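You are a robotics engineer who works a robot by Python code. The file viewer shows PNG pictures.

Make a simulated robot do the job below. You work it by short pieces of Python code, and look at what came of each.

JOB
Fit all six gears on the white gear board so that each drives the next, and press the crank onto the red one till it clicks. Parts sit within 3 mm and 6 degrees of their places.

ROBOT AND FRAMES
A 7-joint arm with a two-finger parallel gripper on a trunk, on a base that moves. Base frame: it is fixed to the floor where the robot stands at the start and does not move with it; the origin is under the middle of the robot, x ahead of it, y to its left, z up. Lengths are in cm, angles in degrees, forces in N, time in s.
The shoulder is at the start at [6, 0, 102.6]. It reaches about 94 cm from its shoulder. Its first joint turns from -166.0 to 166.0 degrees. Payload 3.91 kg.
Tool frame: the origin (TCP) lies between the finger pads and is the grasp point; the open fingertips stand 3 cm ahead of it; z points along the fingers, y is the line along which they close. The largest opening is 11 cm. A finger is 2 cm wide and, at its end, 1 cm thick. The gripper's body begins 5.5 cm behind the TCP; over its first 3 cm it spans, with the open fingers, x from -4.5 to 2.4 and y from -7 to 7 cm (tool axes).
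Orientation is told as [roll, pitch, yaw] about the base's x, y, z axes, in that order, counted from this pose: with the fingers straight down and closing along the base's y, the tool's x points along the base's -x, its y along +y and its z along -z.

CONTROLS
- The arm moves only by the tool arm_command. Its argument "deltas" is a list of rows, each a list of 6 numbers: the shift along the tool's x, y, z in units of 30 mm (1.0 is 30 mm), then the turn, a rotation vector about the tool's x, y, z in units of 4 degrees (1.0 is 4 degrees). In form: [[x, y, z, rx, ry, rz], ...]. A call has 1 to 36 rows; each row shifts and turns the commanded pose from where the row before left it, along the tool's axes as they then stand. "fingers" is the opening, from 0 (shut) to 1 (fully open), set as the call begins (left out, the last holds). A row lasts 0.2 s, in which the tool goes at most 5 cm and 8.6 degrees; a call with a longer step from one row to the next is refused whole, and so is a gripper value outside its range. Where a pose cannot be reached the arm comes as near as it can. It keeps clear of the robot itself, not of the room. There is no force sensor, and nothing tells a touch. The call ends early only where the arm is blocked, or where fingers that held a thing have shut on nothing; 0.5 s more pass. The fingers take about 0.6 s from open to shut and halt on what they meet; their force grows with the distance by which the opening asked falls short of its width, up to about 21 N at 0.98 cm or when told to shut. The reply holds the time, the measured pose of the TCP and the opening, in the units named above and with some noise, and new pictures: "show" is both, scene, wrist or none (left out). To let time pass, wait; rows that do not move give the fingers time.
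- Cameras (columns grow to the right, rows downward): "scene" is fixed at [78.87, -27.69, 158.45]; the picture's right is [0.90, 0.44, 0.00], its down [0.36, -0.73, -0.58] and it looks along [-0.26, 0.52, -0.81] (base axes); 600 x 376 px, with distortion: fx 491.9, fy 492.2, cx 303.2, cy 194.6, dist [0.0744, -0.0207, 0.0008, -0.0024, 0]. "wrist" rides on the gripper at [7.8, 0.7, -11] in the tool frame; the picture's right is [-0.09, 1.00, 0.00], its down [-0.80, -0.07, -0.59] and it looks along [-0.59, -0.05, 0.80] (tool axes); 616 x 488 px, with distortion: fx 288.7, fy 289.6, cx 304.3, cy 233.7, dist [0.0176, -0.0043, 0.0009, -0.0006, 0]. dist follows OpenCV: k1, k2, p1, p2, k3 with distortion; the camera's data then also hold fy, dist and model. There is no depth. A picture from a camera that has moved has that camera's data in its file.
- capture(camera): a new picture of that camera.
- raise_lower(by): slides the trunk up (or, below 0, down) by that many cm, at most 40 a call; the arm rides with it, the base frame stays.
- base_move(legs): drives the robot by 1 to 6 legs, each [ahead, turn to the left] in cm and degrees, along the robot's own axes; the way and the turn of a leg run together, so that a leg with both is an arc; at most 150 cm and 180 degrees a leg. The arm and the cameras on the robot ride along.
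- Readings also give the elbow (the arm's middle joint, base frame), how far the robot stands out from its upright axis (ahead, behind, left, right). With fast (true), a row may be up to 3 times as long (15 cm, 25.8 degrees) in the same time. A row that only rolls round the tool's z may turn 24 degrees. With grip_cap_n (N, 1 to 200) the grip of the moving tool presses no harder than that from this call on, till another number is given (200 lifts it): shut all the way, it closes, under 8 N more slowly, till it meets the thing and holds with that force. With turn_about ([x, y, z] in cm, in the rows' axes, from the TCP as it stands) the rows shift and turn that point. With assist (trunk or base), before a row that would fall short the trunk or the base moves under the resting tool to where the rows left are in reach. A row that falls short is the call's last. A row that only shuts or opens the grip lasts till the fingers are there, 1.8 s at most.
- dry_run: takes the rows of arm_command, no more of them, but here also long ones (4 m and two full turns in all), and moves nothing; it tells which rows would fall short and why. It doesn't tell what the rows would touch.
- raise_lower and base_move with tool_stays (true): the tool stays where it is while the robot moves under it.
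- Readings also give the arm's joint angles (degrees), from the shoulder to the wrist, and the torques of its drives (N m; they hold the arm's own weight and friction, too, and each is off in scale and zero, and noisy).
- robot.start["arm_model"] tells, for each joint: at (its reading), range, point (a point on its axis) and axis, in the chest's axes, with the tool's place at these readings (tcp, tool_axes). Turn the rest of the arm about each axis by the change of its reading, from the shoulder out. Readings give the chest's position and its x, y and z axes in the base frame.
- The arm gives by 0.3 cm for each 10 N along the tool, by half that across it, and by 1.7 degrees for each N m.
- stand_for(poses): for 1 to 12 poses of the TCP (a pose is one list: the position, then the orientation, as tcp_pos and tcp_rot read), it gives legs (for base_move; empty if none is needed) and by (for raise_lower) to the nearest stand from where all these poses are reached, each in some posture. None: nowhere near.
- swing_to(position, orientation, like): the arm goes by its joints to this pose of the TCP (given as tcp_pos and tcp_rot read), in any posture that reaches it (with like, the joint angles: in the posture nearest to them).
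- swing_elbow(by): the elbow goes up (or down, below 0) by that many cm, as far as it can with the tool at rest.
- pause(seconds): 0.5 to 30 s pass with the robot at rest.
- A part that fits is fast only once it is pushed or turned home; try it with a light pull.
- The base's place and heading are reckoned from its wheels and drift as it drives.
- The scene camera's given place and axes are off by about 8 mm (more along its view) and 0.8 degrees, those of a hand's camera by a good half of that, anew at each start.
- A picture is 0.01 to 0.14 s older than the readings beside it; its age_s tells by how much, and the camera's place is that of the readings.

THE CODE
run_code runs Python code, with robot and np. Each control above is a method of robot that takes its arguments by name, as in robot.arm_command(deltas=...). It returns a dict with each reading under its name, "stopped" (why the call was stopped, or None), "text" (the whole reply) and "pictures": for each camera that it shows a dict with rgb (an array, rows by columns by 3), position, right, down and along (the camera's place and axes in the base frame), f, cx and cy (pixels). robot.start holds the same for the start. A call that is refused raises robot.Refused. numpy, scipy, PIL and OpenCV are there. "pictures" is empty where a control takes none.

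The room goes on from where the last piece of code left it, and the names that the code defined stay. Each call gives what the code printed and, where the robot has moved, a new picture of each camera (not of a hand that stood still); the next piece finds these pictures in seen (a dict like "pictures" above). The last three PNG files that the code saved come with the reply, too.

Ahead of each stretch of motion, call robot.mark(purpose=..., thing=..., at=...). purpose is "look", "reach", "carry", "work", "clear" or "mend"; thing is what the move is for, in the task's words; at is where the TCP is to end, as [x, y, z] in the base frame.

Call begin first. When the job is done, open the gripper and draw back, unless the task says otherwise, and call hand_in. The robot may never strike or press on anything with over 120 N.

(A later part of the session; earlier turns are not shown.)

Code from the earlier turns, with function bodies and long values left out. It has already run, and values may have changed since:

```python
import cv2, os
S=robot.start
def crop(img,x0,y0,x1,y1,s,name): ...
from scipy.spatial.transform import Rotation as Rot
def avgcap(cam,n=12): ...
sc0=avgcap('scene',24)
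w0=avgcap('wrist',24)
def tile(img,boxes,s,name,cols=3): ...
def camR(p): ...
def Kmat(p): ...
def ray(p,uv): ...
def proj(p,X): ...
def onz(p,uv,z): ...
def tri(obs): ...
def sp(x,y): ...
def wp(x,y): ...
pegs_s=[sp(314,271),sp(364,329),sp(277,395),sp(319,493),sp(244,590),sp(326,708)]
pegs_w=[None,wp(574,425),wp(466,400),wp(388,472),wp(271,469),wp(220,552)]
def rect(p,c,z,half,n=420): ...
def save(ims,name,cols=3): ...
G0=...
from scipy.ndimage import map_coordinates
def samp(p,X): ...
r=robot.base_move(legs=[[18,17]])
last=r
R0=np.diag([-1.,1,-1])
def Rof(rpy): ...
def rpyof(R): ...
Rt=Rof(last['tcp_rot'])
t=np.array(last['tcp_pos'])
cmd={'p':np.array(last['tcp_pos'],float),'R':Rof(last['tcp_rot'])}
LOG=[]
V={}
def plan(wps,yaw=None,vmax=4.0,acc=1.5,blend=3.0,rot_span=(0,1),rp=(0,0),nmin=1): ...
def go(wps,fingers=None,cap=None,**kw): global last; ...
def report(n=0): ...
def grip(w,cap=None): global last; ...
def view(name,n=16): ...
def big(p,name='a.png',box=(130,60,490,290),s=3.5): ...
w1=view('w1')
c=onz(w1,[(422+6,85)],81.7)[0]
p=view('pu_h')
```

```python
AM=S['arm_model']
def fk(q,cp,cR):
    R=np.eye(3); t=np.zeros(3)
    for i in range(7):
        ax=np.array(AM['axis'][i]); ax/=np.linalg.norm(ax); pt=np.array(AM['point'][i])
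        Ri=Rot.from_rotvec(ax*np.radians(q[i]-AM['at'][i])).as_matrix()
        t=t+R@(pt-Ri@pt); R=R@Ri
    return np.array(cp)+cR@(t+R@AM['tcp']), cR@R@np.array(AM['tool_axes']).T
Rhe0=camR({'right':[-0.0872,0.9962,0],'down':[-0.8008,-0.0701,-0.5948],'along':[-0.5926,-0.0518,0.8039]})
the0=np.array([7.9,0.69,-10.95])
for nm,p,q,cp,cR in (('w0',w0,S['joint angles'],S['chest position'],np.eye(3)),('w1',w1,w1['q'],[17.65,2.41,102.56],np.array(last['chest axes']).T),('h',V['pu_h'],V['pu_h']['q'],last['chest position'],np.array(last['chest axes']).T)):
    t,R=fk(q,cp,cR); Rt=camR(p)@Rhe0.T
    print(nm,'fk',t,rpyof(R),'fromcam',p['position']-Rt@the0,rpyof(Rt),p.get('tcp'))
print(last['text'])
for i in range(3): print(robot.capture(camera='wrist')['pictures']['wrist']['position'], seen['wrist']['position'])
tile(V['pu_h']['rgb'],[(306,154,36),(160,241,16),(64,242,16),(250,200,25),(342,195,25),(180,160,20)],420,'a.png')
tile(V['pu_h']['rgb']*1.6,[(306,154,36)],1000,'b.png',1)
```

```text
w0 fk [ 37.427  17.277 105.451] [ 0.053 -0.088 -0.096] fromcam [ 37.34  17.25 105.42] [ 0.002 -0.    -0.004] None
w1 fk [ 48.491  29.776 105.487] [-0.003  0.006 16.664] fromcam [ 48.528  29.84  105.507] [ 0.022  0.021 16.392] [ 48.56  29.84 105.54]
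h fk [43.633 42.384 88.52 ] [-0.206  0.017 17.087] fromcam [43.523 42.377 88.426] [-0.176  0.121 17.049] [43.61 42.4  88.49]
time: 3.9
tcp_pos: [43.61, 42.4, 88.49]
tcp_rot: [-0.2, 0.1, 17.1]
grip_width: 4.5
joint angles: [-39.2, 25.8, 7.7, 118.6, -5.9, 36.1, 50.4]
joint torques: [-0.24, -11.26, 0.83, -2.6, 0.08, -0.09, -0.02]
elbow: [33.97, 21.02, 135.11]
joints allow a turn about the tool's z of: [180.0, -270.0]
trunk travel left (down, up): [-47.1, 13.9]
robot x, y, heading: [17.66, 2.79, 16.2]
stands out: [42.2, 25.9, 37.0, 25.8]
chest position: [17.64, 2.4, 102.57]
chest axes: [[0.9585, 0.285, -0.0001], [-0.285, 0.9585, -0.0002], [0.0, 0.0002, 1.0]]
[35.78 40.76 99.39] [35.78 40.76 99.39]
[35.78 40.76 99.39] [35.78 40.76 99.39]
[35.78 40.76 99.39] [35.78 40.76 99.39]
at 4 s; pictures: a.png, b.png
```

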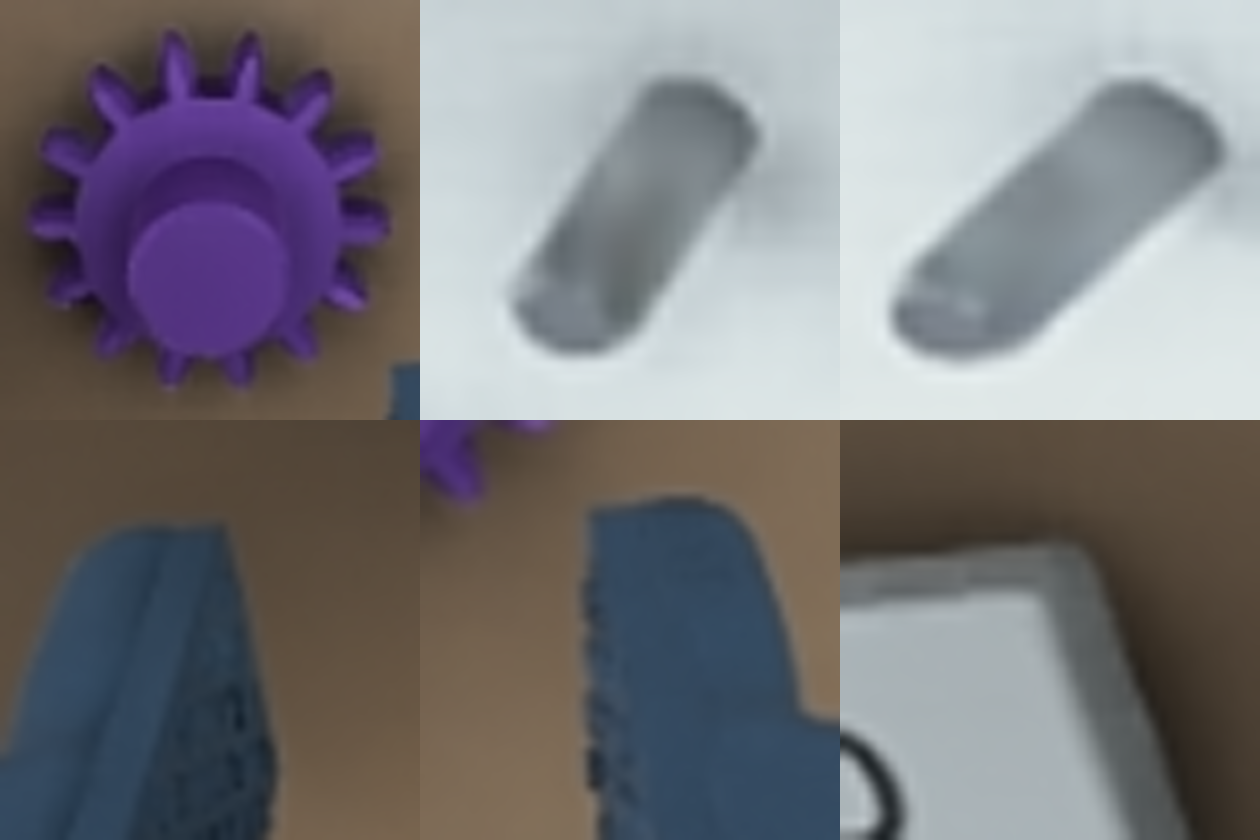

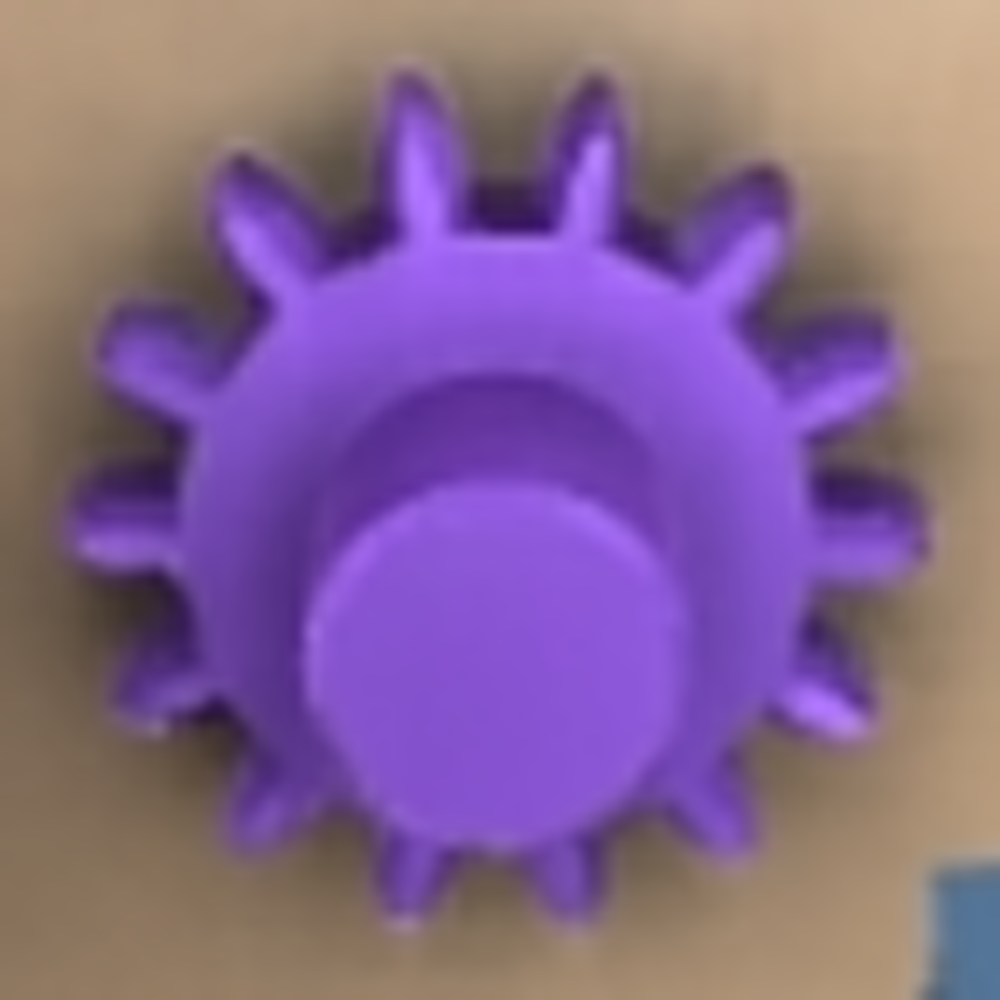

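```python
lib=r'''
from scipy.spatial import ConvexHull
from scipy.ndimage import gaussian_filter
PR={}; X={}
def par(n,v,s): X[n]=np.array(v,float).copy(); PR[n]=(np.array(v,float).copy(),np.ones(len(v))*np.array(s,float))
def rv(v): return cv2.Rodrigues(np.radians(np.array(v,float)))[0]
def Rz(a): return rv([0,0,a])
ANG=np.linspace(0,2*np.pi,40,endpoint=False)
def lathe(rz,c=(0,0)): return np.vstack([np.c_[c[0]+r*np.cos(ANG),c[1]+r*np.sin(ANG),np.full(len(ANG),z)] for r,z in rz])
def wheel(N,z0,ph=0):
    dr,dt,w1,w2,w3,h,ch,k,ct=X['tooth']; Rp=N*.15
    pr=[(Rp-dr-.05,w1),(Rp,w2),(Rp+dt,w3)]
    T=np.array([(r,s*w,z) for r,w in pr for s in(-1,1) for z in(ch,h-ch)]+[(r-(ct if i==2 else 0),s*w*k,z) for i,(r,w) in enumerate(pr) for s in(-1,1) for z in(0,h)])+[0,0,z0]
    a=np.radians(ph)+np.arange(N)*2*np.pi/N; c,s=np.cos(a)[:,None],np.sin(a)[:,None]
    A=np.stack([c*T[:,0]-s*T[:,1],s*T[:,0]+c*T[:,1],0*c+T[:,2]],2)
    return [lathe([(Rp-dr,z0),(Rp-dr,z0+h)])]+list(A)
NT=dict(purple=14,green=18,blue=30,yellow=22,orange=32,red=12)
COL=dict(purple=(95,55,150),green=(25,170,95),blue=(30,90,210),yellow=(220,195,25),orange=(240,125,35),red=(190,35,50))
def shape(kind):
    if kind=='board':
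        a,b=X['s_board']; return [np.array([[a,b,0],[-a,b,0],[-a,-b,0],[a,-b,0]])]
    if kind=='peg':
        r,h,c,r2=X['s_peg']; return [lathe([(r,0),(r,h-c),(r2,h)])]
    if kind=='crank':
        r,h,L,rk,hk,w,z0,z1=X['s_crank']
        return [lathe([(r,0),(r,h)]),lathe([(rk,z0),(rk,hk)],(L,0)),np.array([(x,y,z) for x in(0,L) for y in(-w,w) for z in(z0,z1)])]
    s=X['s_'+kind]; h=X['tooth'][5]
    if kind=='blue': return [lathe([(s[0],s[2]+h),(s[0],s[1])])]+wheel(30,s[2])
    if kind=='yellow': return [lathe([(s[0],s[2]+h),(s[0],s[1])])]+wheel(22,0)+wheel(10,s[2],s[3])
    P=[lathe([(s[0],h),(s[0],s[1])])]+wheel(NT[kind],0)
    if kind=='red': P.append(lathe([(s[2],s[1]),(s[2],s[3])]))
    return P
OB={}
def toolpose(v):
    p=V[v]; d=X['v_'+v]; return p['t0']+d[:3], rv(d[3:])@p['R0']
def cam(v):
    p=V[v]; q={k:p[k] for k in('f','fy','cx','cy','dist','rgb')}
    if v.startswith('sc'): d=X['scene']; t=sc0['position']+d[:3]; R=rv(d[3:])@camR(sc0)
    else:
        tt,Rt=toolpose(v); d=X['he']; t=tt+Rt@(the0+d[:3]); R=Rt@rv(d[3:])@Rhe0
    q.update(position=t,right=R[:,0],down=R[:,1],along=R[:,2]); return q
def opose(o,v=None):
    kind,fr=OB[o]; d=X[o]; R=rv([d[3],d[4],0])@Rz(d[5]); t=d[:3].copy()
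    if fr=='hand':
        tt,Rt=toolpose(v); Rh=Rt@R0; return tt+Rh@t,Rh@R
    t[2]+=X[fr][0]; return t,R
def deps(v,o):
    kind,fr=OB[o]
    return (['scene'] if v.startswith('sc') else ['he','v_'+v])+[o,'s_'+kind]+(['tooth'] if kind in NT else [])+([fr] if fr!='hand' else [])
def gmask(v):
    p=V[v]; m=np.zeros(p['rgb'].shape[:2],np.uint8)
    if v.startswith('sc'): return m
    cv2.fillPoly(m,[np.array([(0,488),(0,400),(40,345),(78,284),(505,260),(545,330),(616,400),(616,488)])],1)
    tt,Rt=toolpose(v); c=cam(v); w=p['w']/2
    for s in(-1,1):
        for sec in ([(3.05,1.05),(0.6,1.25)],[(.9,1.65),(-6,2.3)]):
            F=np.array([(x,s*(w+y),z) for z,th in sec for x in(-1.1,1.1) for y in(0,th)])
            cv2.fillConvexPoly(m,cv2.convexHull(np.round(proj(c,tt+F@Rt.T)).astype(np.int32)),1)
    return cv2.dilate(m,np.ones((5,5),np.uint8))
SEE={}; M={}
def hulls(v,o):
    t,R=opose(o,v); c=cam(v); Ps=shape(OB[o][0]); W=np.vstack(Ps)@R.T+t
    cc=(W-c['position'])@camR(c)
    if OB[o][0]!='board' and (cc[:,2].min()<1 or np.abs(cc[:,:2]/cc[:,2:]).max()>1.8): return None,[]
    uv=proj(c,W); out=[]; k=0
    for p in Ps: out.append((k,ConvexHull(uv[k:k+len(p)]))); k+=len(p)
    return uv,out
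def inside(H,q,m): return (q@H.equations[:,:2].T+H.equations[:,2]).max(1)<m
def measure(v,o,rng):
    kind=OB[o][0]; img=V[v]['rgb']; c=cam(v); t,R=opose(o,v); W=np.vstack(shape(kind))@R.T+t
    uv,Hs=hulls(v,o); M.pop((v,o),None)
    if uv is None: return
    I=[];J=[];A=[];K=[]
    if kind=='board':
        for i in range(4):
            for a in np.linspace(.03,.97,60):
                if i%2==0 and abs(a-.5)<.12: continue
                I.append(i);J.append((i+1)%4);A.append(a);K.append(0)
    else:
        for n,(k,H) in enumerate(Hs):
            vs=H.vertices+k; nx=np.roll(vs,-1); L=np.linalg.norm(uv[nx]-uv[vs],axis=1); s=np.r_[0,np.cumsum(L)]
            u=np.arange(.5,s[-1],1.2); e=np.searchsorted(s,u)-1
            I+=list(vs[e]);J+=list(nx[e]);A+=list((u-s[e])/L[e]);K+=[n]*len(u)
    I,J,A,K=map(np.array,(I,J,A,K))
    Q=W[I]+(W[J]-W[I])*A[:,None]; q=proj(c,Q); d=proj(c,Q+(W[J]-W[I])*1e-3)-q; d/=np.linalg.norm(d,axis=1)[:,None]; n=np.c_[d[:,1],-d[:,0]]
    cc=(Q-c['position'])@camR(c)
    ok=(q[:,0]>6)&(q[:,1]>6)&(q[:,0]<img.shape[1]-7)&(q[:,1]<img.shape[0]-7)&(cc[:,2]>1)&(np.abs(cc[:,:2]/cc[:,2:]).max(1)<1.3)
    if kind=='board': n*=np.sign(((proj(c,Q+(t-Q)*.01)-q)*n).sum(1))[:,None]
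    else:
        for m,(k,H) in enumerate(Hs): ok&=~(inside(H,q,.7)&(K!=m))
    for o2 in SEE[v]:
        o2=o2.lstrip('~')
        if o2!=o and OB[o2][0]!='board':
            for k,H in hulls(v,o2)[1]: ok&=~inside(H,q,2.5)
    qi=np.round(np.clip(q,0,[img.shape[1]-1,img.shape[0]-1])).astype(int); ok&=gmask(v)[qi[:,1],qi[:,0]]==0
    if ok.sum()<6: return
    I,J,A,q,n=I[ok],J[ok],A[ok],q[ok],n[ok]
    if kind in NT:
        g=np.array(COL[kind],float); g/=np.linalg.norm(g)
        mk=np.zeros(img.shape[:2],np.uint8); k,H=Hs[1]; cv2.fillConvexPoly(mk,np.round(uv[H.vertices+k]).astype(np.int32),1)
        px=img[mk>0]; px=px[px@g/(np.linalg.norm(px,axis=1)+1e-6)>.975]
        if len(px)>10: g=np.median(px,0); g/=np.linalg.norm(g)
        sig=np.linalg.norm(img-(img@g)[...,None]*g,axis=2)
    else: sig=img.mean(2)
    sig=gaussian_filter(sig,.5)
    s=np.arange(-rng-.5,rng+.55,.1); pp=q[:,None]+n[:,None]*s[None,:,None]
    f=map_coordinates(sig,[pp[...,1],pp[...,0]],order=3); g=f[:,10:]-f[:,:-10]; s=s[5:-5]
    b=g.argmax(1); ok=(b>0)&(b<len(s)-1)&(g.max(1)>4)
    if ok.sum()>=6: M[(v,o)]=(I[ok],J[ok],A[ok],(q+n*s[b][:,None])[ok],n[ok])
def res(v,o):
    I,J,A,q,n=M[(v,o)]; t,R=opose(o,v); W=np.vstack(shape(OB[o][0]))
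    Q=(W[I]+(W[J]-W[I])*A[:,None])@R.T+t
    return ((proj(cam(v),Q)-q)*n).sum(1)+X['b_'+v+o][0]
FING=[((1,-5.5),(193.6,191.8)),((-1,-5.5),(203.4,220.5)),((1,5.5),(397.3,175.5)),((-1,5.5),(394.3,206.5)),((1,-2.25),(251.4,187.0)),((-1,-2.25),(257.6,215.6)),((1,2.25),(336.7,180.2))]
def fres():
    a,z,e=X['fing']; tt,Rt=toolpose('w1')
    return ((proj(cam('w1'),tt+np.array([(s*a,y+np.sign(y)*e,z) for (s,y),_ in FING])@Rt.T)-[u for _,u in FING])/.7).ravel()
EXTRA={'fing':(fres,['he','fing'])}
def solve(views=None,free=None,rngs=(2,1.5),objs=None,verbose=False):
    global COV
    views=views or list(SEE)
    for rng in rngs:
        blocks=[]
        for v in views:
            for o in SEE[v]:
                if o[0]=='~' or (objs and o not in objs): continue
                if rng: measure(v,o,rng)
                if (v,o) in M:
                    if 'b_'+v+o not in X: par('b_'+v+o,[0],.15)
                    blocks.append(((lambda v=v,o=o:res(v,o)),deps(v,o)+['b_'+v+o],max(.4,rng/3)))
        blocks+=[(f,d,None) for f,d in EXTRA.values()]
        names=sorted({n for b in blocks for n in b[1] if free is None or n in free or n.startswith('b_')}); ix={};k=0
        for n in names: ix[n]=k; k+=len(X[n])
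        H=np.zeros((k,k)); g=np.zeros(k); LIN=[]
        for f,d,sc in blocks:
            d=[n for n in d if n in ix]
            if not d: continue
            r=f(); Js=[]; id=[]
            for n in d:
                for i in range(len(X[n])):
                    if PR[n][1][i]<1e-3: continue
                    X[n][i]+=1e-4; Js.append((f()-r)/1e-4); X[n][i]-=1e-4; id.append(ix[n]+i)
            if id: LIN.append((r,np.array(Js).T,id,sc))
        dx=np.zeros(k)
        for it in range(4):
            H[:]=0; g[:]=0
            for r,Jm,id,sc in LIN:
                w=np.ones(len(r)) if sc is None else 1/(1+((r+Jm@dx[id])/sc)**2)/.6**2
                H[np.ix_(id,id)]+=Jm.T@(Jm*w[:,None]); g[id]+=Jm.T@(w*r)
            for n in names:
                i=ix[n]+np.arange(len(X[n])); H[i,i]+=1/PR[n][1]**2; g[i]+=(X[n]-PR[n][0])/PR[n][1]**2
            dx=-np.linalg.solve(H,g)
        for n in names: X[n]+=dx[ix[n]:ix[n]+len(X[n])]
    sd=np.sqrt(np.diag(np.linalg.inv(H))); COV={n:sd[ix[n]:ix[n]+len(X[n])] for n in names}
    if verbose:
        for v in views: print(v,{o:(len(M[v,o][0]),round(float(np.median(np.abs(res(v,o)))),2)) for o in SEE[v] if (v,o) in M})
def show(*ns):
    for n in ns: print(n,X[n],'+-',COV.get(n))
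def overlay(v,box=None,s=3,objs=None,gain=1):
    img=V[v]['rgb']; x0,y0,x1,y1=box or (0,0,img.shape[1],min(400,img.shape[0]))
    im=np.clip(cv2.resize(img[y0:y1,x0:x1]*gain,None,fx=s,fy=s,interpolation=cv2.INTER_CUBIC),0,255).astype(np.uint8)
    for o in objs or SEE[v]:
        o=o.lstrip('~'); uv,Hs=hulls(v,o)
        if OB[o][0]=='board':
            if (v,o) in M:
                for q in M[v,o][3]: cv2.circle(im,tuple(np.round((q-[x0,y0]+.5)*s-.5).astype(int).tolist()),1,(255,0,0),-1)
            continue
        for k,H in Hs: cv2.polylines(im,[np.round(((uv[H.vertices+k]-[x0,y0]+.5)*s-.5)*16).astype(np.int32)],True,(0,255,255) if OB[o][0] not in('peg','yellow','green') else (255,0,0),1,cv2.LINE_AA,4)
    return im
CHR=np.array(last['chest axes']).T
def reg(v,objs,cp=None):
    p=V[v]; t1,R1=fk(p['q'],cp or last['chest position'],CHR); R2=camR(p)@Rhe0.T
    Rm=Rot.from_matrix([R1,R2,p['Rt']]).mean().as_matrix(); t2=p['position']-R2@the0
    p['t0']=(t1+t2+p['tcp'])/3; p['R0']=Rm; par('v_'+v,[0]*6,[.04]*3+[.08]*3); SEE[v]=list(objs)
def obj(o,kind,fr,x,y,ph=0,z=0):
    OB[o]=(kind,fr); par(o,[x,y,z,0,0,ph],[3,3,1e-4,1e-4,1e-4,100] if fr!='hand' else [.5,.02,.5,1,1,100])
'''
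exec(lib)
par('he',[0]*6,[.4]*3+[.5]*3); par('fing',[1,3,0],[.1,.08,.05]); par('scene',[0]*6,[1.2]*3+[1]*3)
par('zb',[80],2); par('zt',[79],2)
par('s_board',[8.5,16],.3); par('s_peg',[.4,1.9,.2,.27],[.1,.5,.1,.1])
par('tooth',[.4,.3,.2,.17,.07,.8,.2,.5,.05],[.1,.05,.05,.05,.05,.2,.1,.2,.05])
for k in('purple','green','orange'): par('s_'+k,[1,2.6],[.1,.4])
par('s_red',[1,2.6,.45,3.8],[.1,.4,.1,.5]); par('s_blue',[1,3.6,1.0],[.1,.4,.3]); par('s_yellow',[1,3.6,1,0],[.1,.4,.2,20])
par('s_crank',[1.1,1.6,2.4,.6,4,.6,.2,1],[.2,.5,.4,.2,.8,.2,.4,.4])
V['sc0']=sc0; V['w0']=w0; w0.update(w=11,t0=np.array([37.37,17.3,105.42]),R0=R0.copy()); par('v_w0',[0]*6,[.6,.6,.05,.1,.1,.6])
PEGS=['P%d'%i for i in range(1,7)]
reg('w1',['B']+PEGS+['purple0','green0']); reg('pu_h',['B']+PEGS[:4]+['purple0','green0'])
# coarse point fit first
w2=lambda x,y:((x+.5)/2-.5,(y+.5)/2-.5)
pts={'P1':{'sc0':pegs_s[0],'w1':w2(624,293),'pu_h':(160,241.5)},'P2':{'sc0':pegs_s[1],'w0':pegs_w[1],'w1':w2(578,342),'pu_h':(137.7,270)},
'P3':{'sc0':pegs_s[2],'w0':pegs_w[2],'w1':w2(498,296),'pu_h':(64,242.5)},'P4':{'sc0':pegs_s[3],'w0':pegs_w[3],'w1':w2(431,345),'pu_h':(26,271)},
'P5':{'sc0':pegs_s[4],'w0':pegs_w[4],'w1':w2(332,318)},'P6':{'sc0':pegs_s[5],'w0':pegs_w[5],'w1':w2(285,385)},
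'pu':{'sc0':sp(246,72),'w0':wp(923,153),'w1':w2(845,170),'pu_h':(305.3,165.5)},'gr':{'sc0':sp(449,87),'w0':wp(936,358)},
'c1':{'sc0':sp(197,213),'w0':wp(677,201),'w1':w2(675,167),'pu_h':(179,156)},'c2':{'sc0':sp(67,757),'w0':wp(72,421),'w1':w2(157,226)},'c3':{'sc0':sp(517,252),'w1':w2(685,413)}}
for k,ob in pts.items():
    par('pt'+k,tri([(V[v],u) for v,u in ob.items()])[0],10)
    EXTRA['pt'+k]=((lambda k=k,ob=ob:np.concatenate([proj(cam(v),X['pt'+k])[0]-u for v,u in ob.items()])/.5),['pt'+k,'he','scene','v_w0','v_w1','v_pu_h'])
solve(objs=['none'],rngs=(1,1,1))
show('he','fing','scene','v_w0','v_w1','v_pu_h',*['pt'+k for k in pts])
print(fres()); 
for k in pts: print(k,EXTRA['pt'+k][0]()*.5)
```

```text
he [ 0.1    0.412 -0.243 -0.263  0.05  -0.159] +- [0.082 0.077 0.13  0.222 0.234 0.193]
fing [0.947 3.005 0.054] +- [0.018 0.078 0.031]
scene [ 0.388  1.083 -0.975 -0.105 -0.439  0.821] +- [0.794 0.571 0.738 0.461 0.53  0.281]
v_w0 [-0.011  0.063  0.01  -0.009 -0.02   0.276] +- [0.11  0.121 0.047 0.097 0.097 0.193]
v_w1 [-0.008 -0.007 -0.001 -0.004  0.01  -0.008] +- [0.039 0.038 0.037 0.077 0.076 0.073]
v_pu_h [ 0.008  0.005 -0.004  0.013  0.007  0.003] +- [0.039 0.039 0.039 0.079 0.079 0.073]
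ptP1 [53.116 32.331 80.07 ] +- [0.143 0.09  0.183]
ptP2 [57.025 30.053 80.023] +- [0.149 0.101 0.178]
ptP3 [54.948 24.4   80.041] +- [0.141 0.109 0.175]
ptP4 [59.233 20.232 80.073] +- [0.155 0.123 0.184]
ptP5 [58.573 13.919 80.095] +- [0.172 0.131 0.221]
ptP6 [64.436 10.29  80.054] +- [0.196 0.15  0.236]
ptpu [43.632 42.98  80.457] +- [0.128 0.064 0.272]
ptgr [54.06  47.063 80.392] +- [0.171 0.165 0.281]
ptc1 [45.562 33.783 78.904] +- [0.121 0.078 0.207]
ptc2 [55.247  3.547 79.001] +- [0.186 0.157 0.251]
ptc3 [61.56  39.025 78.986] +- [0.18  0.145 0.257]
[-0.545 -0.265 -0.12  -0.312  0.419 -0.04  -0.394 -0.569  0.564  0.07   0.63   0.889 -0.419  0.24 ]
P1 [ 0.161 -0.247 -0.121  0.139 -0.012 -0.168]
P2 [ 0.228  0.169  0.204  0.278  0.268  0.007 -0.227 -0.265]
P3 [-0.022  0.089  0.301  0.198 -0.151  0.011 -0.006 -0.138]
P4 [-0.119 -0.147 -0.038 -0.215 -0.374 -0.112  0.199  0.237]
P5 [ 0.146  0.005 -0.045  0.235  0.052 -0.258]
P6 [-0.034 -0.021 -0.027 -0.13  -0.009  0.129]
pu [-0.317 -0.315 -0.19  -0.158 -0.192  0.07   0.167  0.119]
gr [-0.004  0.007  0.004  0.003]
c1 [ 0.156  0.397  0.082 -0.071  0.199 -0.313 -0.099  0.216]
c2 [ 0.025 -0.09  -0.264 -0.018  0.118  0.04 ]
c3 [-0.222  0.171  0.123  0.166]
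at 4 s; pictures: none, as the robot has not moved
```

```python
for k in pts: EXTRA.pop('pt'+k,None)
X['zb'][0]=78.97; X['zt'][0]=77.9
cb=(X['ptc2']+X['ptc3'])/2
obj('B','board','zb',cb[0],cb[1],17.8)
for k in PEGS: obj(k,'peg','zb',*X['pt'+k][:2])
def scanphase(v,o,z=None,N=None):
    kind=OB[o][0]; N=N or NT[kind]; z=z if z is not None else (X['s_blue'][2] if kind=='blue' else 0)+.4
    d=X[o].copy(); X[o][5]=0; t,R=opose(o,v); X[o][:]=d
    a=np.linspace(0,2*np.pi,720,endpoint=False); c=cam(v)
    Q=np.c_[np.cos(a)*N*.15,np.sin(a)*N*.15,0*a+z]@R.T+t
    f=samp(c,Q); g=np.array(COL[kind],float); g/=np.linalg.norm(g); s=-np.linalg.norm(f-np.outer(f@g,g),axis=1)
    q=np.round(proj(c,Q)).astype(int); ok=gmask(v)[q[:,1].clip(0,375),q[:,0].clip(0,599)]==0
    F=((s[ok]-s[ok].mean())*np.exp(1j*N*a[ok])).mean(); return np.degrees(np.angle(F))/N,abs(F)
for k,(uv,z) in G0.items():
    if k=='crank': continue
    c=onz(cam('sc0'),uv,z-1.1)[0]; obj(k+'0',k,'zt',c[0],c[1])
X['purple0'][:2]=X['ptpu'][:2]; X['green0'][:2]=X['ptgr'][:2]
for k,v in dict(purple='pu_h',green='pu_h',blue='w1',yellow='w1',orange='sc0',red='sc0').items():
    X[k+'0'][5],am=scanphase(v,k+'0'); print(k,X[k+'0'],am)
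GE=[k+'0' for k in NT]
SEE['sc0']=['B']+GE; SEE['w0']=['B']+PEGS[1:]+['purple0','green0']; SEE['w1']=['B']+PEGS+GE
import time; t=time.time()
solve(rngs=(3,2,1.5,1.5,1.5),verbose=True); print(time.time()-t)
show('he','fing','scene','v_w1','v_pu_h','zb','zt','B','s_board','s_peg','tooth',*PEGS,*GE,*['s_'+k for k in NT])
PP=np.array([X[k][:2] for k in PEGS]); print(np.linalg.norm(np.diff(PP,axis=0),axis=1))
save(overlay('pu_h',(0,110,380,300),4),'a.png'); save(overlay('w1',(50,50,450,300),4),'b.png'); save(overlay('sc0',(240,90,480,370),4),'c.png')
```

```text
purple [43.632 42.98   0.     0.     0.    -1.639] 7.689084207416317
green [54.06  47.063  0.     0.     0.     3.159] 7.783712813280953
blue [70.352 47.912  0.     0.     0.    -3.802] 4.301595458658528
yellow [76.65  30.54   0.     0.     0.    -3.338] 2.5090414259465725
orange [81.342 13.094  0.     0.     0.     0.246] 3.8415742748051493
red [70.113  0.38   0.     0.     0.     8.221] 5.013375095350733
w1 {'B': (185, 0.14), 'P1': (24, 0.11), 'P2': (24, 0.17), 'P3': (25, 0.1), 'P4': (26, 0.1), 'P5': (28, 0.11), 'P6': (29, 0.17), 'purple0': (134, 0.15), 'green0': (92, 0.2), 'blue0': (76, 0.16), 'yellow0': (50, 0.57), 'orange0': (15, 0.15), 'red0': (81, 0.13)}
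pu_h {'B': (55, 0.14), 'P1': (49, 0.09), 'P2': (41, 0.12), 'P3': (57, 0.12), 'P4': (58, 0.13), 'purple0': (210, 0.21), 'green0': (67, 0.13)}
sc0 {'B': (208, 0.08), 'purple0': (45, 0.14), 'green0': (51, 0.17), 'blue0': (90, 0.19), 'yellow0': (82, 0.28), 'orange0': (155, 0.38), 'red0': (69, 0.31)}
w0 {'B': (105, 0.1), 'P2': (25, 0.1), 'P3': (24, 0.07), 'P4': (24, 0.16), 'P5': (24, 0.17), 'P6': (7, 0.09), 'purple0': (110, 0.1), 'green0': (98, 0.18)}
4.14590311050415
he [ 0.159  0.408 -0.222 -0.249 -0.166 -0.216] +- [0.064 0.035 0.125 0.07  0.103 0.157]
fing [0.95  3.001 0.055] +- [0.018 0.078 0.031]
scene [ 0.832  0.83  -0.846 -0.076 -0.304  0.826] +- [0.264 0.227 0.294 0.132 0.101 0.164]
v_w1 [-0.01  -0.042 -0.033 -0.012 -0.036 -0.004] +- [0.036 0.035 0.031 0.061 0.069 0.059]
v_pu_h [ 0.008  0.041  0.027  0.043 -0.002  0.012] +- [0.036 0.035 0.036 0.065 0.071 0.059]
zb [78.99] +- [0.151]
zt [77.845] +- [0.156]
B [58.573 21.17   0.     0.     0.    17.826] +- [0.099 0.064 0.    0.    0.    0.163]
s_board [ 8.516 15.986] +- [0.025 0.042]
s_peg [0.386 2.08  0.203 0.289] +- [0.006 0.034 0.044 0.027]
tooth [0.339 0.244 0.265 0.205 0.075 0.759 0.163 0.492 0.121] +- [0.018 0.01  0.018 0.009 0.008 0.054 0.029 0.114 0.027]
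P1 [53.238 32.317  0.     0.     0.    -4.862] +- [ 0.082  0.043  0.     0.     0.    26.332]
P2 [57.184 30.045  0.     0.     0.     4.255] +- [ 0.089  0.051  0.     0.     0.    29.476]
P3 [55.096 24.379  0.     0.     0.     2.198] +- [ 0.09   0.054  0.     0.     0.    31.075]
P4 [59.44  20.18   0.     0.     0.    34.523] +- [ 0.102  0.066  0.     0.     0.    26.189]
P5 [58.795 13.889  0.     0.     0.    21.97 ] +- [ 0.111  0.076  0.     0.     0.    38.937]
P6 [ 64.702  10.17    0.      0.      0.    -28.841] +- [ 0.128  0.092  0.     0.     0.    57.158]
purple0 [43.79  43.057  0.     0.     0.    -1.371] +- [0.071 0.044 0.    0.    0.    0.191]
green0 [54.285 47.09   0.     0.     0.     2.53 ] +- [0.087 0.058 0.    0.    0.    0.247]
blue0 [70.517 47.955  0.     0.     0.    -3.151] +- [0.118 0.093 0.    0.    0.    0.276]
yellow0 [76.936 30.413  0.     0.     0.    -2.193] +- [0.132 0.1   0.    0.    0.    0.419]
orange0 [81.579 12.986  0.     0.     0.    -0.222] +- [0.158 0.124 0.    0.    0.    0.235]
red0 [70.407  0.152  0.     0.     0.     7.288] +- [0.155 0.12  0.    0.    0.    0.46 ]
s_purple [1.052 2.404] +- [0.049 0.09 ]
s_green [0.981 2.429] +- [0.092 0.111]
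s_blue [1.    3.6   1.184] +- [0.1   0.4   0.044]
s_yellow [1.02  3.838 1.    0.   ] +- [ 0.096  0.213  0.2   20.   ]
s_orange [1.  2.6] +- [0.1 0.4]
s_red [0.963 2.469 0.411 3.588] +- [0.033 0.077 0.046 0.079]
[4.553 6.038 6.042 6.324 6.98 ]
at 4 s; pictures: a.png, b.png, c.png
```

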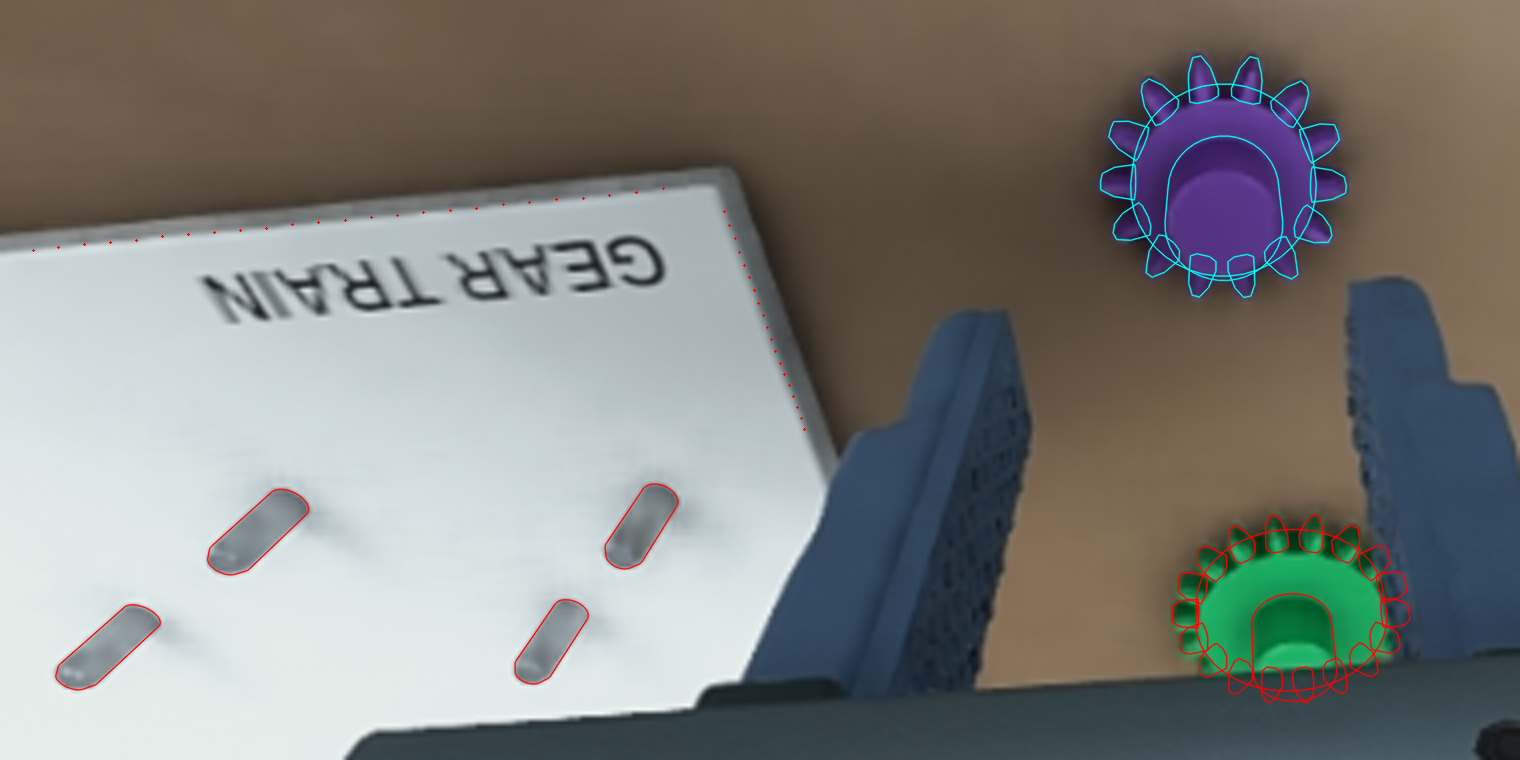

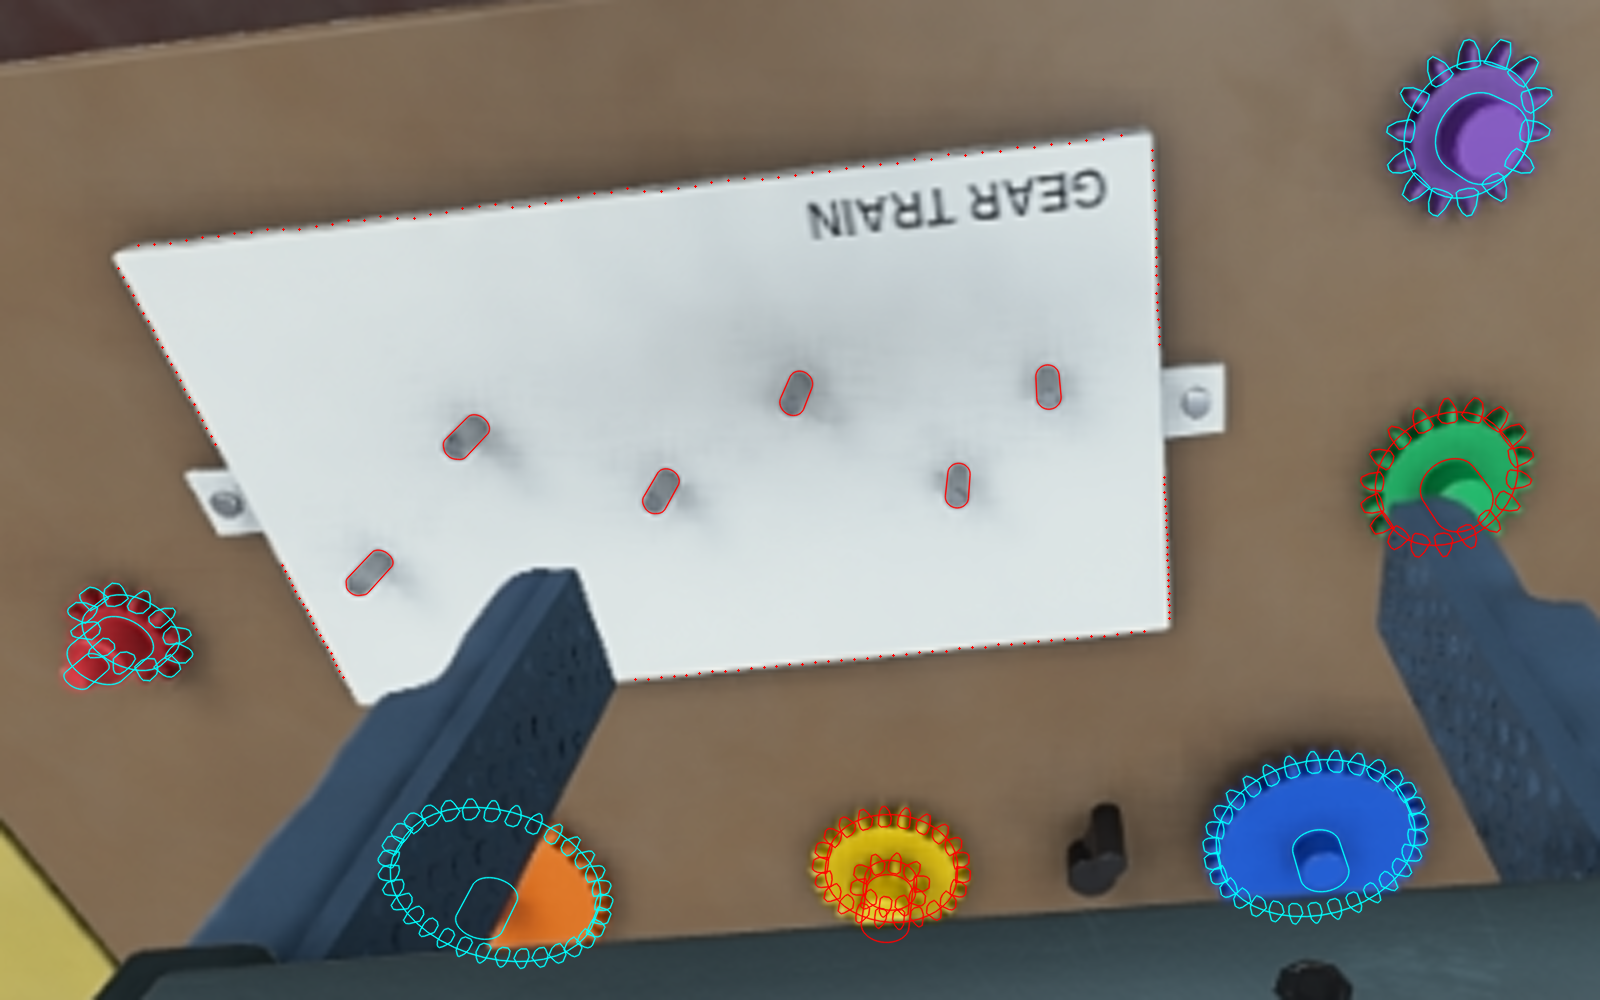

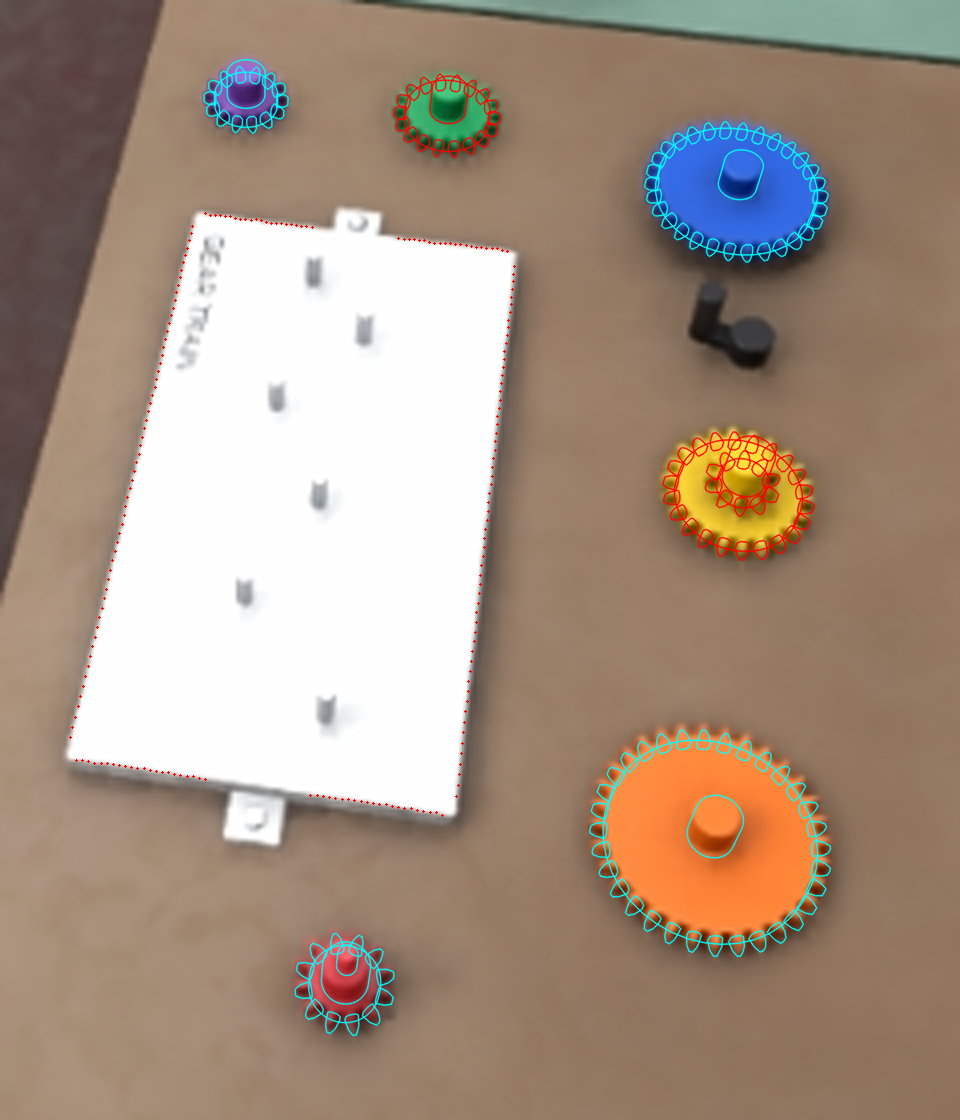

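```python
for k in PEGS: X[k][5]=0; PR[k][1][5]=1e-4
def off(v): return toolpose(v)[0]-V[v]['cmdp']
print(off('pu_h'))
T=np.array([43.82,43.05,82.05])
robot.mark(purpose='reach',thing='purple gear',at=T.tolist())
go([T-off('pu_h')],vmax=2.5,acc=1.0)
view('pu_g'); reg('pu_g',['B','P1','P3','purple0'])
solve(rngs=(2,1.5,1.5),verbose=True)
show('he','fing','zb','zt','purple0','v_pu_g','tooth','s_purple'); print(toolpose('pu_g')[0],off('pu_g'))
save(overlay('pu_g',(0,110,420,300),3.5),'a.png'); big(V['pu_g'],'b.png',(220,130,380,260),7)
```

```text
[-0.165 -0.109  0.005]
6 rows t 5.4 stop None cmd [43.985 43.159 82.045] [ 0.  0. 17.] meas-cmd [-0.165 -0.059 -0.065] [-0.3, 0.1, 17.1] w 4.5 
   q [-40.9, 34.6, 6.0, 118.1, -7.4, 28.0, 51.9] tau [-0.59, -12.64, 0.71, -1.92, 0.01, -0.08, 0.04] chest [17.64, 2.41, 102.56]
pu_g cam in tool [  7.917   0.73  -10.86 ] [  7.917   0.73  -10.86 ]
w1 {'B': (185, 0.14), 'P1': (24, 0.1), 'P2': (24, 0.15), 'P3': (25, 0.1), 'P4': (26, 0.12), 'P5': (28, 0.11), 'P6': (29, 0.09), 'purple0': (139, 0.21), 'green0': (95, 0.26), 'blue0': (78, 0.18), 'yellow0': (49, 0.62), 'orange0': (17, 0.29), 'red0': (80, 0.14)}
pu_h {'B': (55, 0.1), 'P1': (49, 0.07), 'P2': (41, 0.08), 'P3': (58, 0.11), 'P4': (58, 0.09), 'purple0': (214, 0.18), 'green0': (67, 0.11)}
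sc0 {'B': (208, 0.08), 'purple0': (48, 0.14), 'green0': (47, 0.16), 'blue0': (87, 0.2), 'yellow0': (84, 0.33), 'orange0': (166, 0.36), 'red0': (73, 0.34)}
w0 {'B': (104, 0.06), 'P2': (25, 0.13), 'P3': (24, 0.13), 'P4': (24, 0.2), 'P5': (24, 0.15), 'P6': (6, 0.11), 'purple0': (111, 0.11), 'green0': (101, 0.14)}
pu_g {'B': (35, 0.15), 'purple0': (222, 0.31)}
he [ 0.14   0.412 -0.232 -0.218 -0.089 -0.245] +- [0.063 0.034 0.124 0.065 0.092 0.153]
fing [0.949 3.001 0.055] +- [0.018 0.078 0.031]
zb [78.951] +- [0.137]
zt [77.812] +- [0.142]
purple0 [43.757 43.01   0.     0.     0.    -1.364] +- [0.066 0.034 0.    0.    0.    0.172]
v_pu_g [ 0.017  0.049  0.027 -0.005  0.035 -0.01 ] +- [0.029 0.027 0.032 0.072 0.073 0.06 ]
tooth [0.355 0.246 0.236 0.202 0.074 0.797 0.135 0.478 0.123] +- [0.015 0.009 0.014 0.007 0.006 0.054 0.028 0.14  0.034]
s_purple [1.058 2.379] +- [0.042 0.077]
[43.818 43.145 81.966] [-0.167 -0.014 -0.079]
at 5 s; pictures: scene, wrist, a.png, b.png
```

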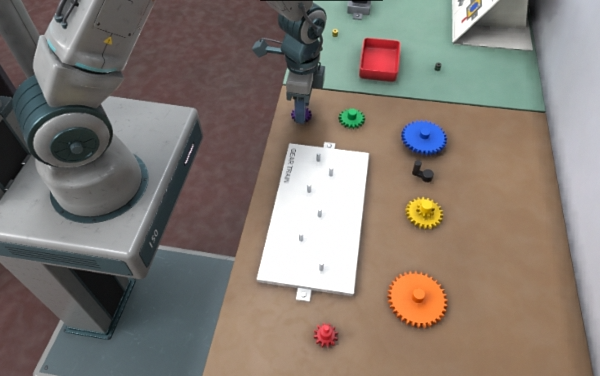

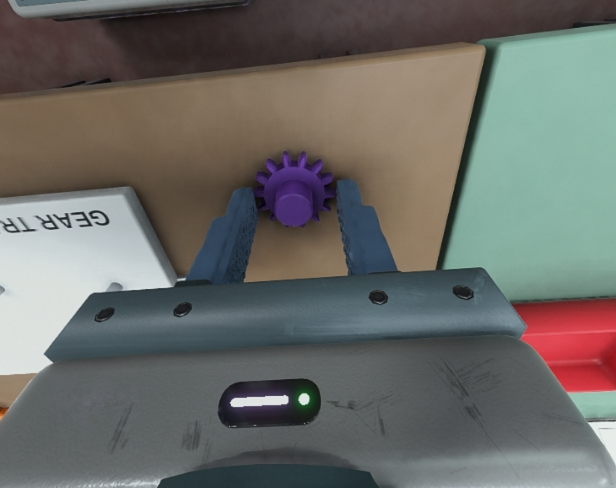

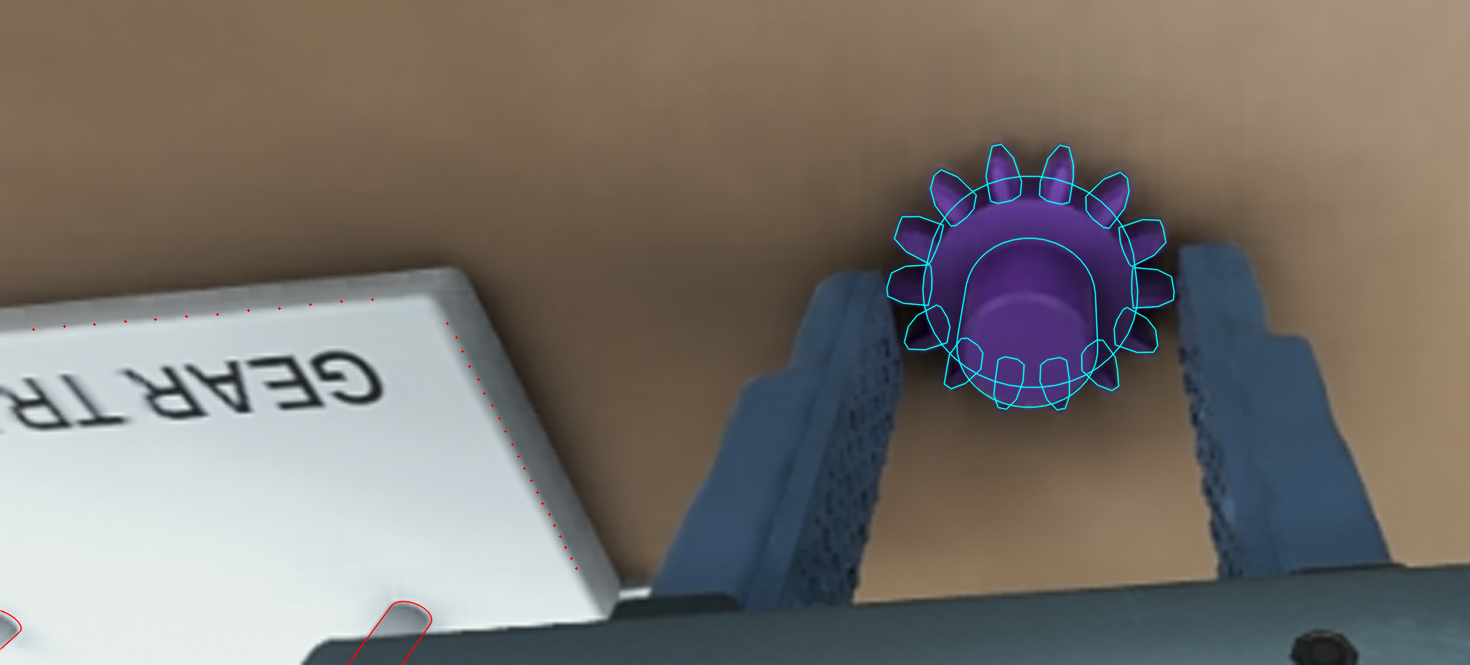

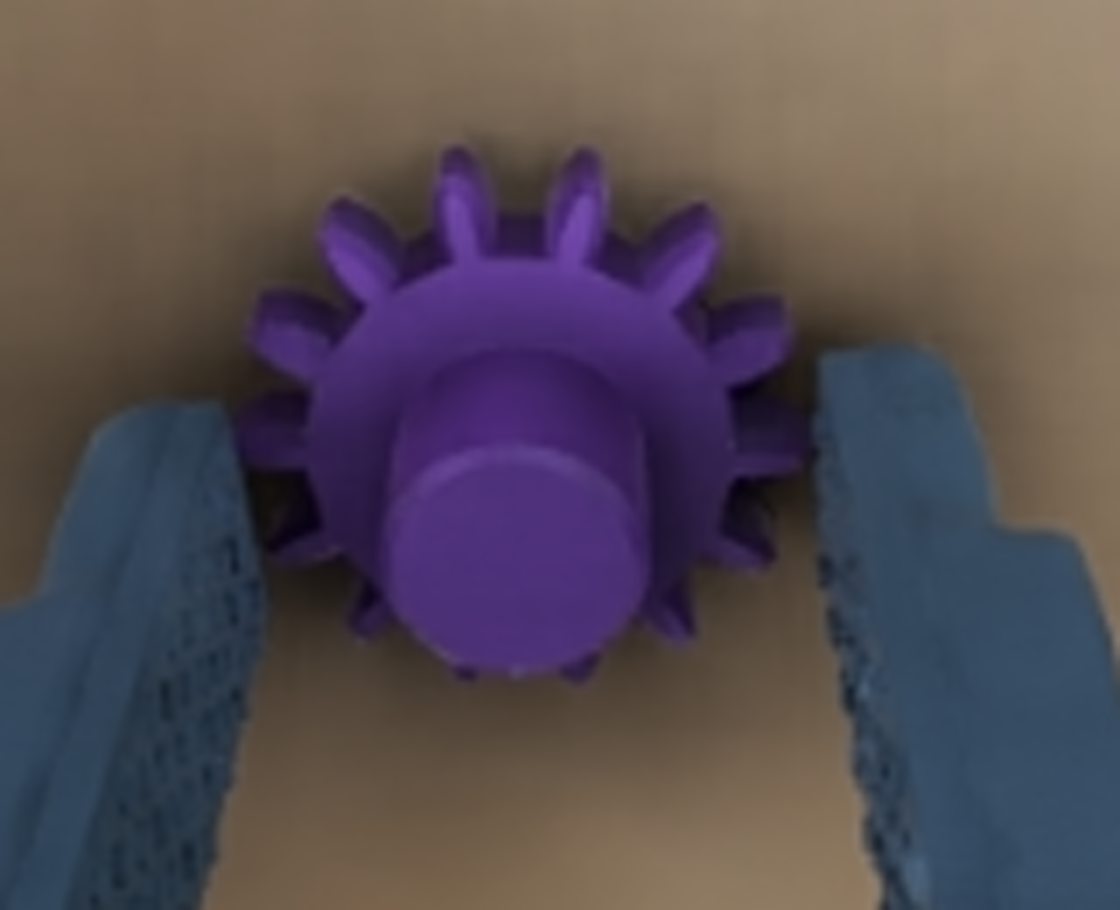

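```python
grip(0)
view('pu_c'); reg('pu_c',['B'])
assert 1.5<last['grip_width']<2.3
robot.mark(purpose='carry',thing='purple gear',at=[*X['P6'][:2].round(2).tolist(),83.1])
c=cmd['p']; T=np.r_[X['P6'][:2]+[.15,.05],90.5]
go([[c[0],c[1],92],[T[0],T[1],94],T],yaw=-10,blend=7,rot_span=(.15,.95))
view('pu_o'); reg('pu_o',['B']+PEGS); big(V['pu_o']); big(V['pu_c'],'b.png',(220,130,380,260),5)
```

```text
1 rows t 6.0 stop None cmd [43.985 43.159 82.045] [ 0.  0. 17.] meas-cmd [-0.175 -0.019 -0.055] [-0.2, 0.1, 17.1] w 1.93 
   q [-41.0, 34.6, 5.9, 118.0, -7.4, 28.0, 52.0] tau [-0.93, -11.92, 0.91, -2.23, 0.11, 0.07, 0.04] chest [17.65, 2.4, 102.56]
pu_c cam in tool [  7.917   0.749 -10.859] [  7.917   0.749 -10.859]
15 rows t 9.4 stop None cmd [64.875 10.17  90.5  ] [  0.   0. -10.] meas-cmd [-0.005 -0.22  -0.14 ] [0.1, 0.3, -9.8] w 1.92 
   q [2.3, 22.1, -7.5, 120.6, 4.8, 37.8, 13.3] tau [-0.04, -10.33, -0.42, -2.54, 0.08, -0.03, -0.03] chest [17.65, 2.4, 102.57]
pu_o cam in tool [  7.78    0.603 -11.008] [  7.78    0.603 -11.008]
at 9 s; pictures: scene, wrist, a.png, b.png
```

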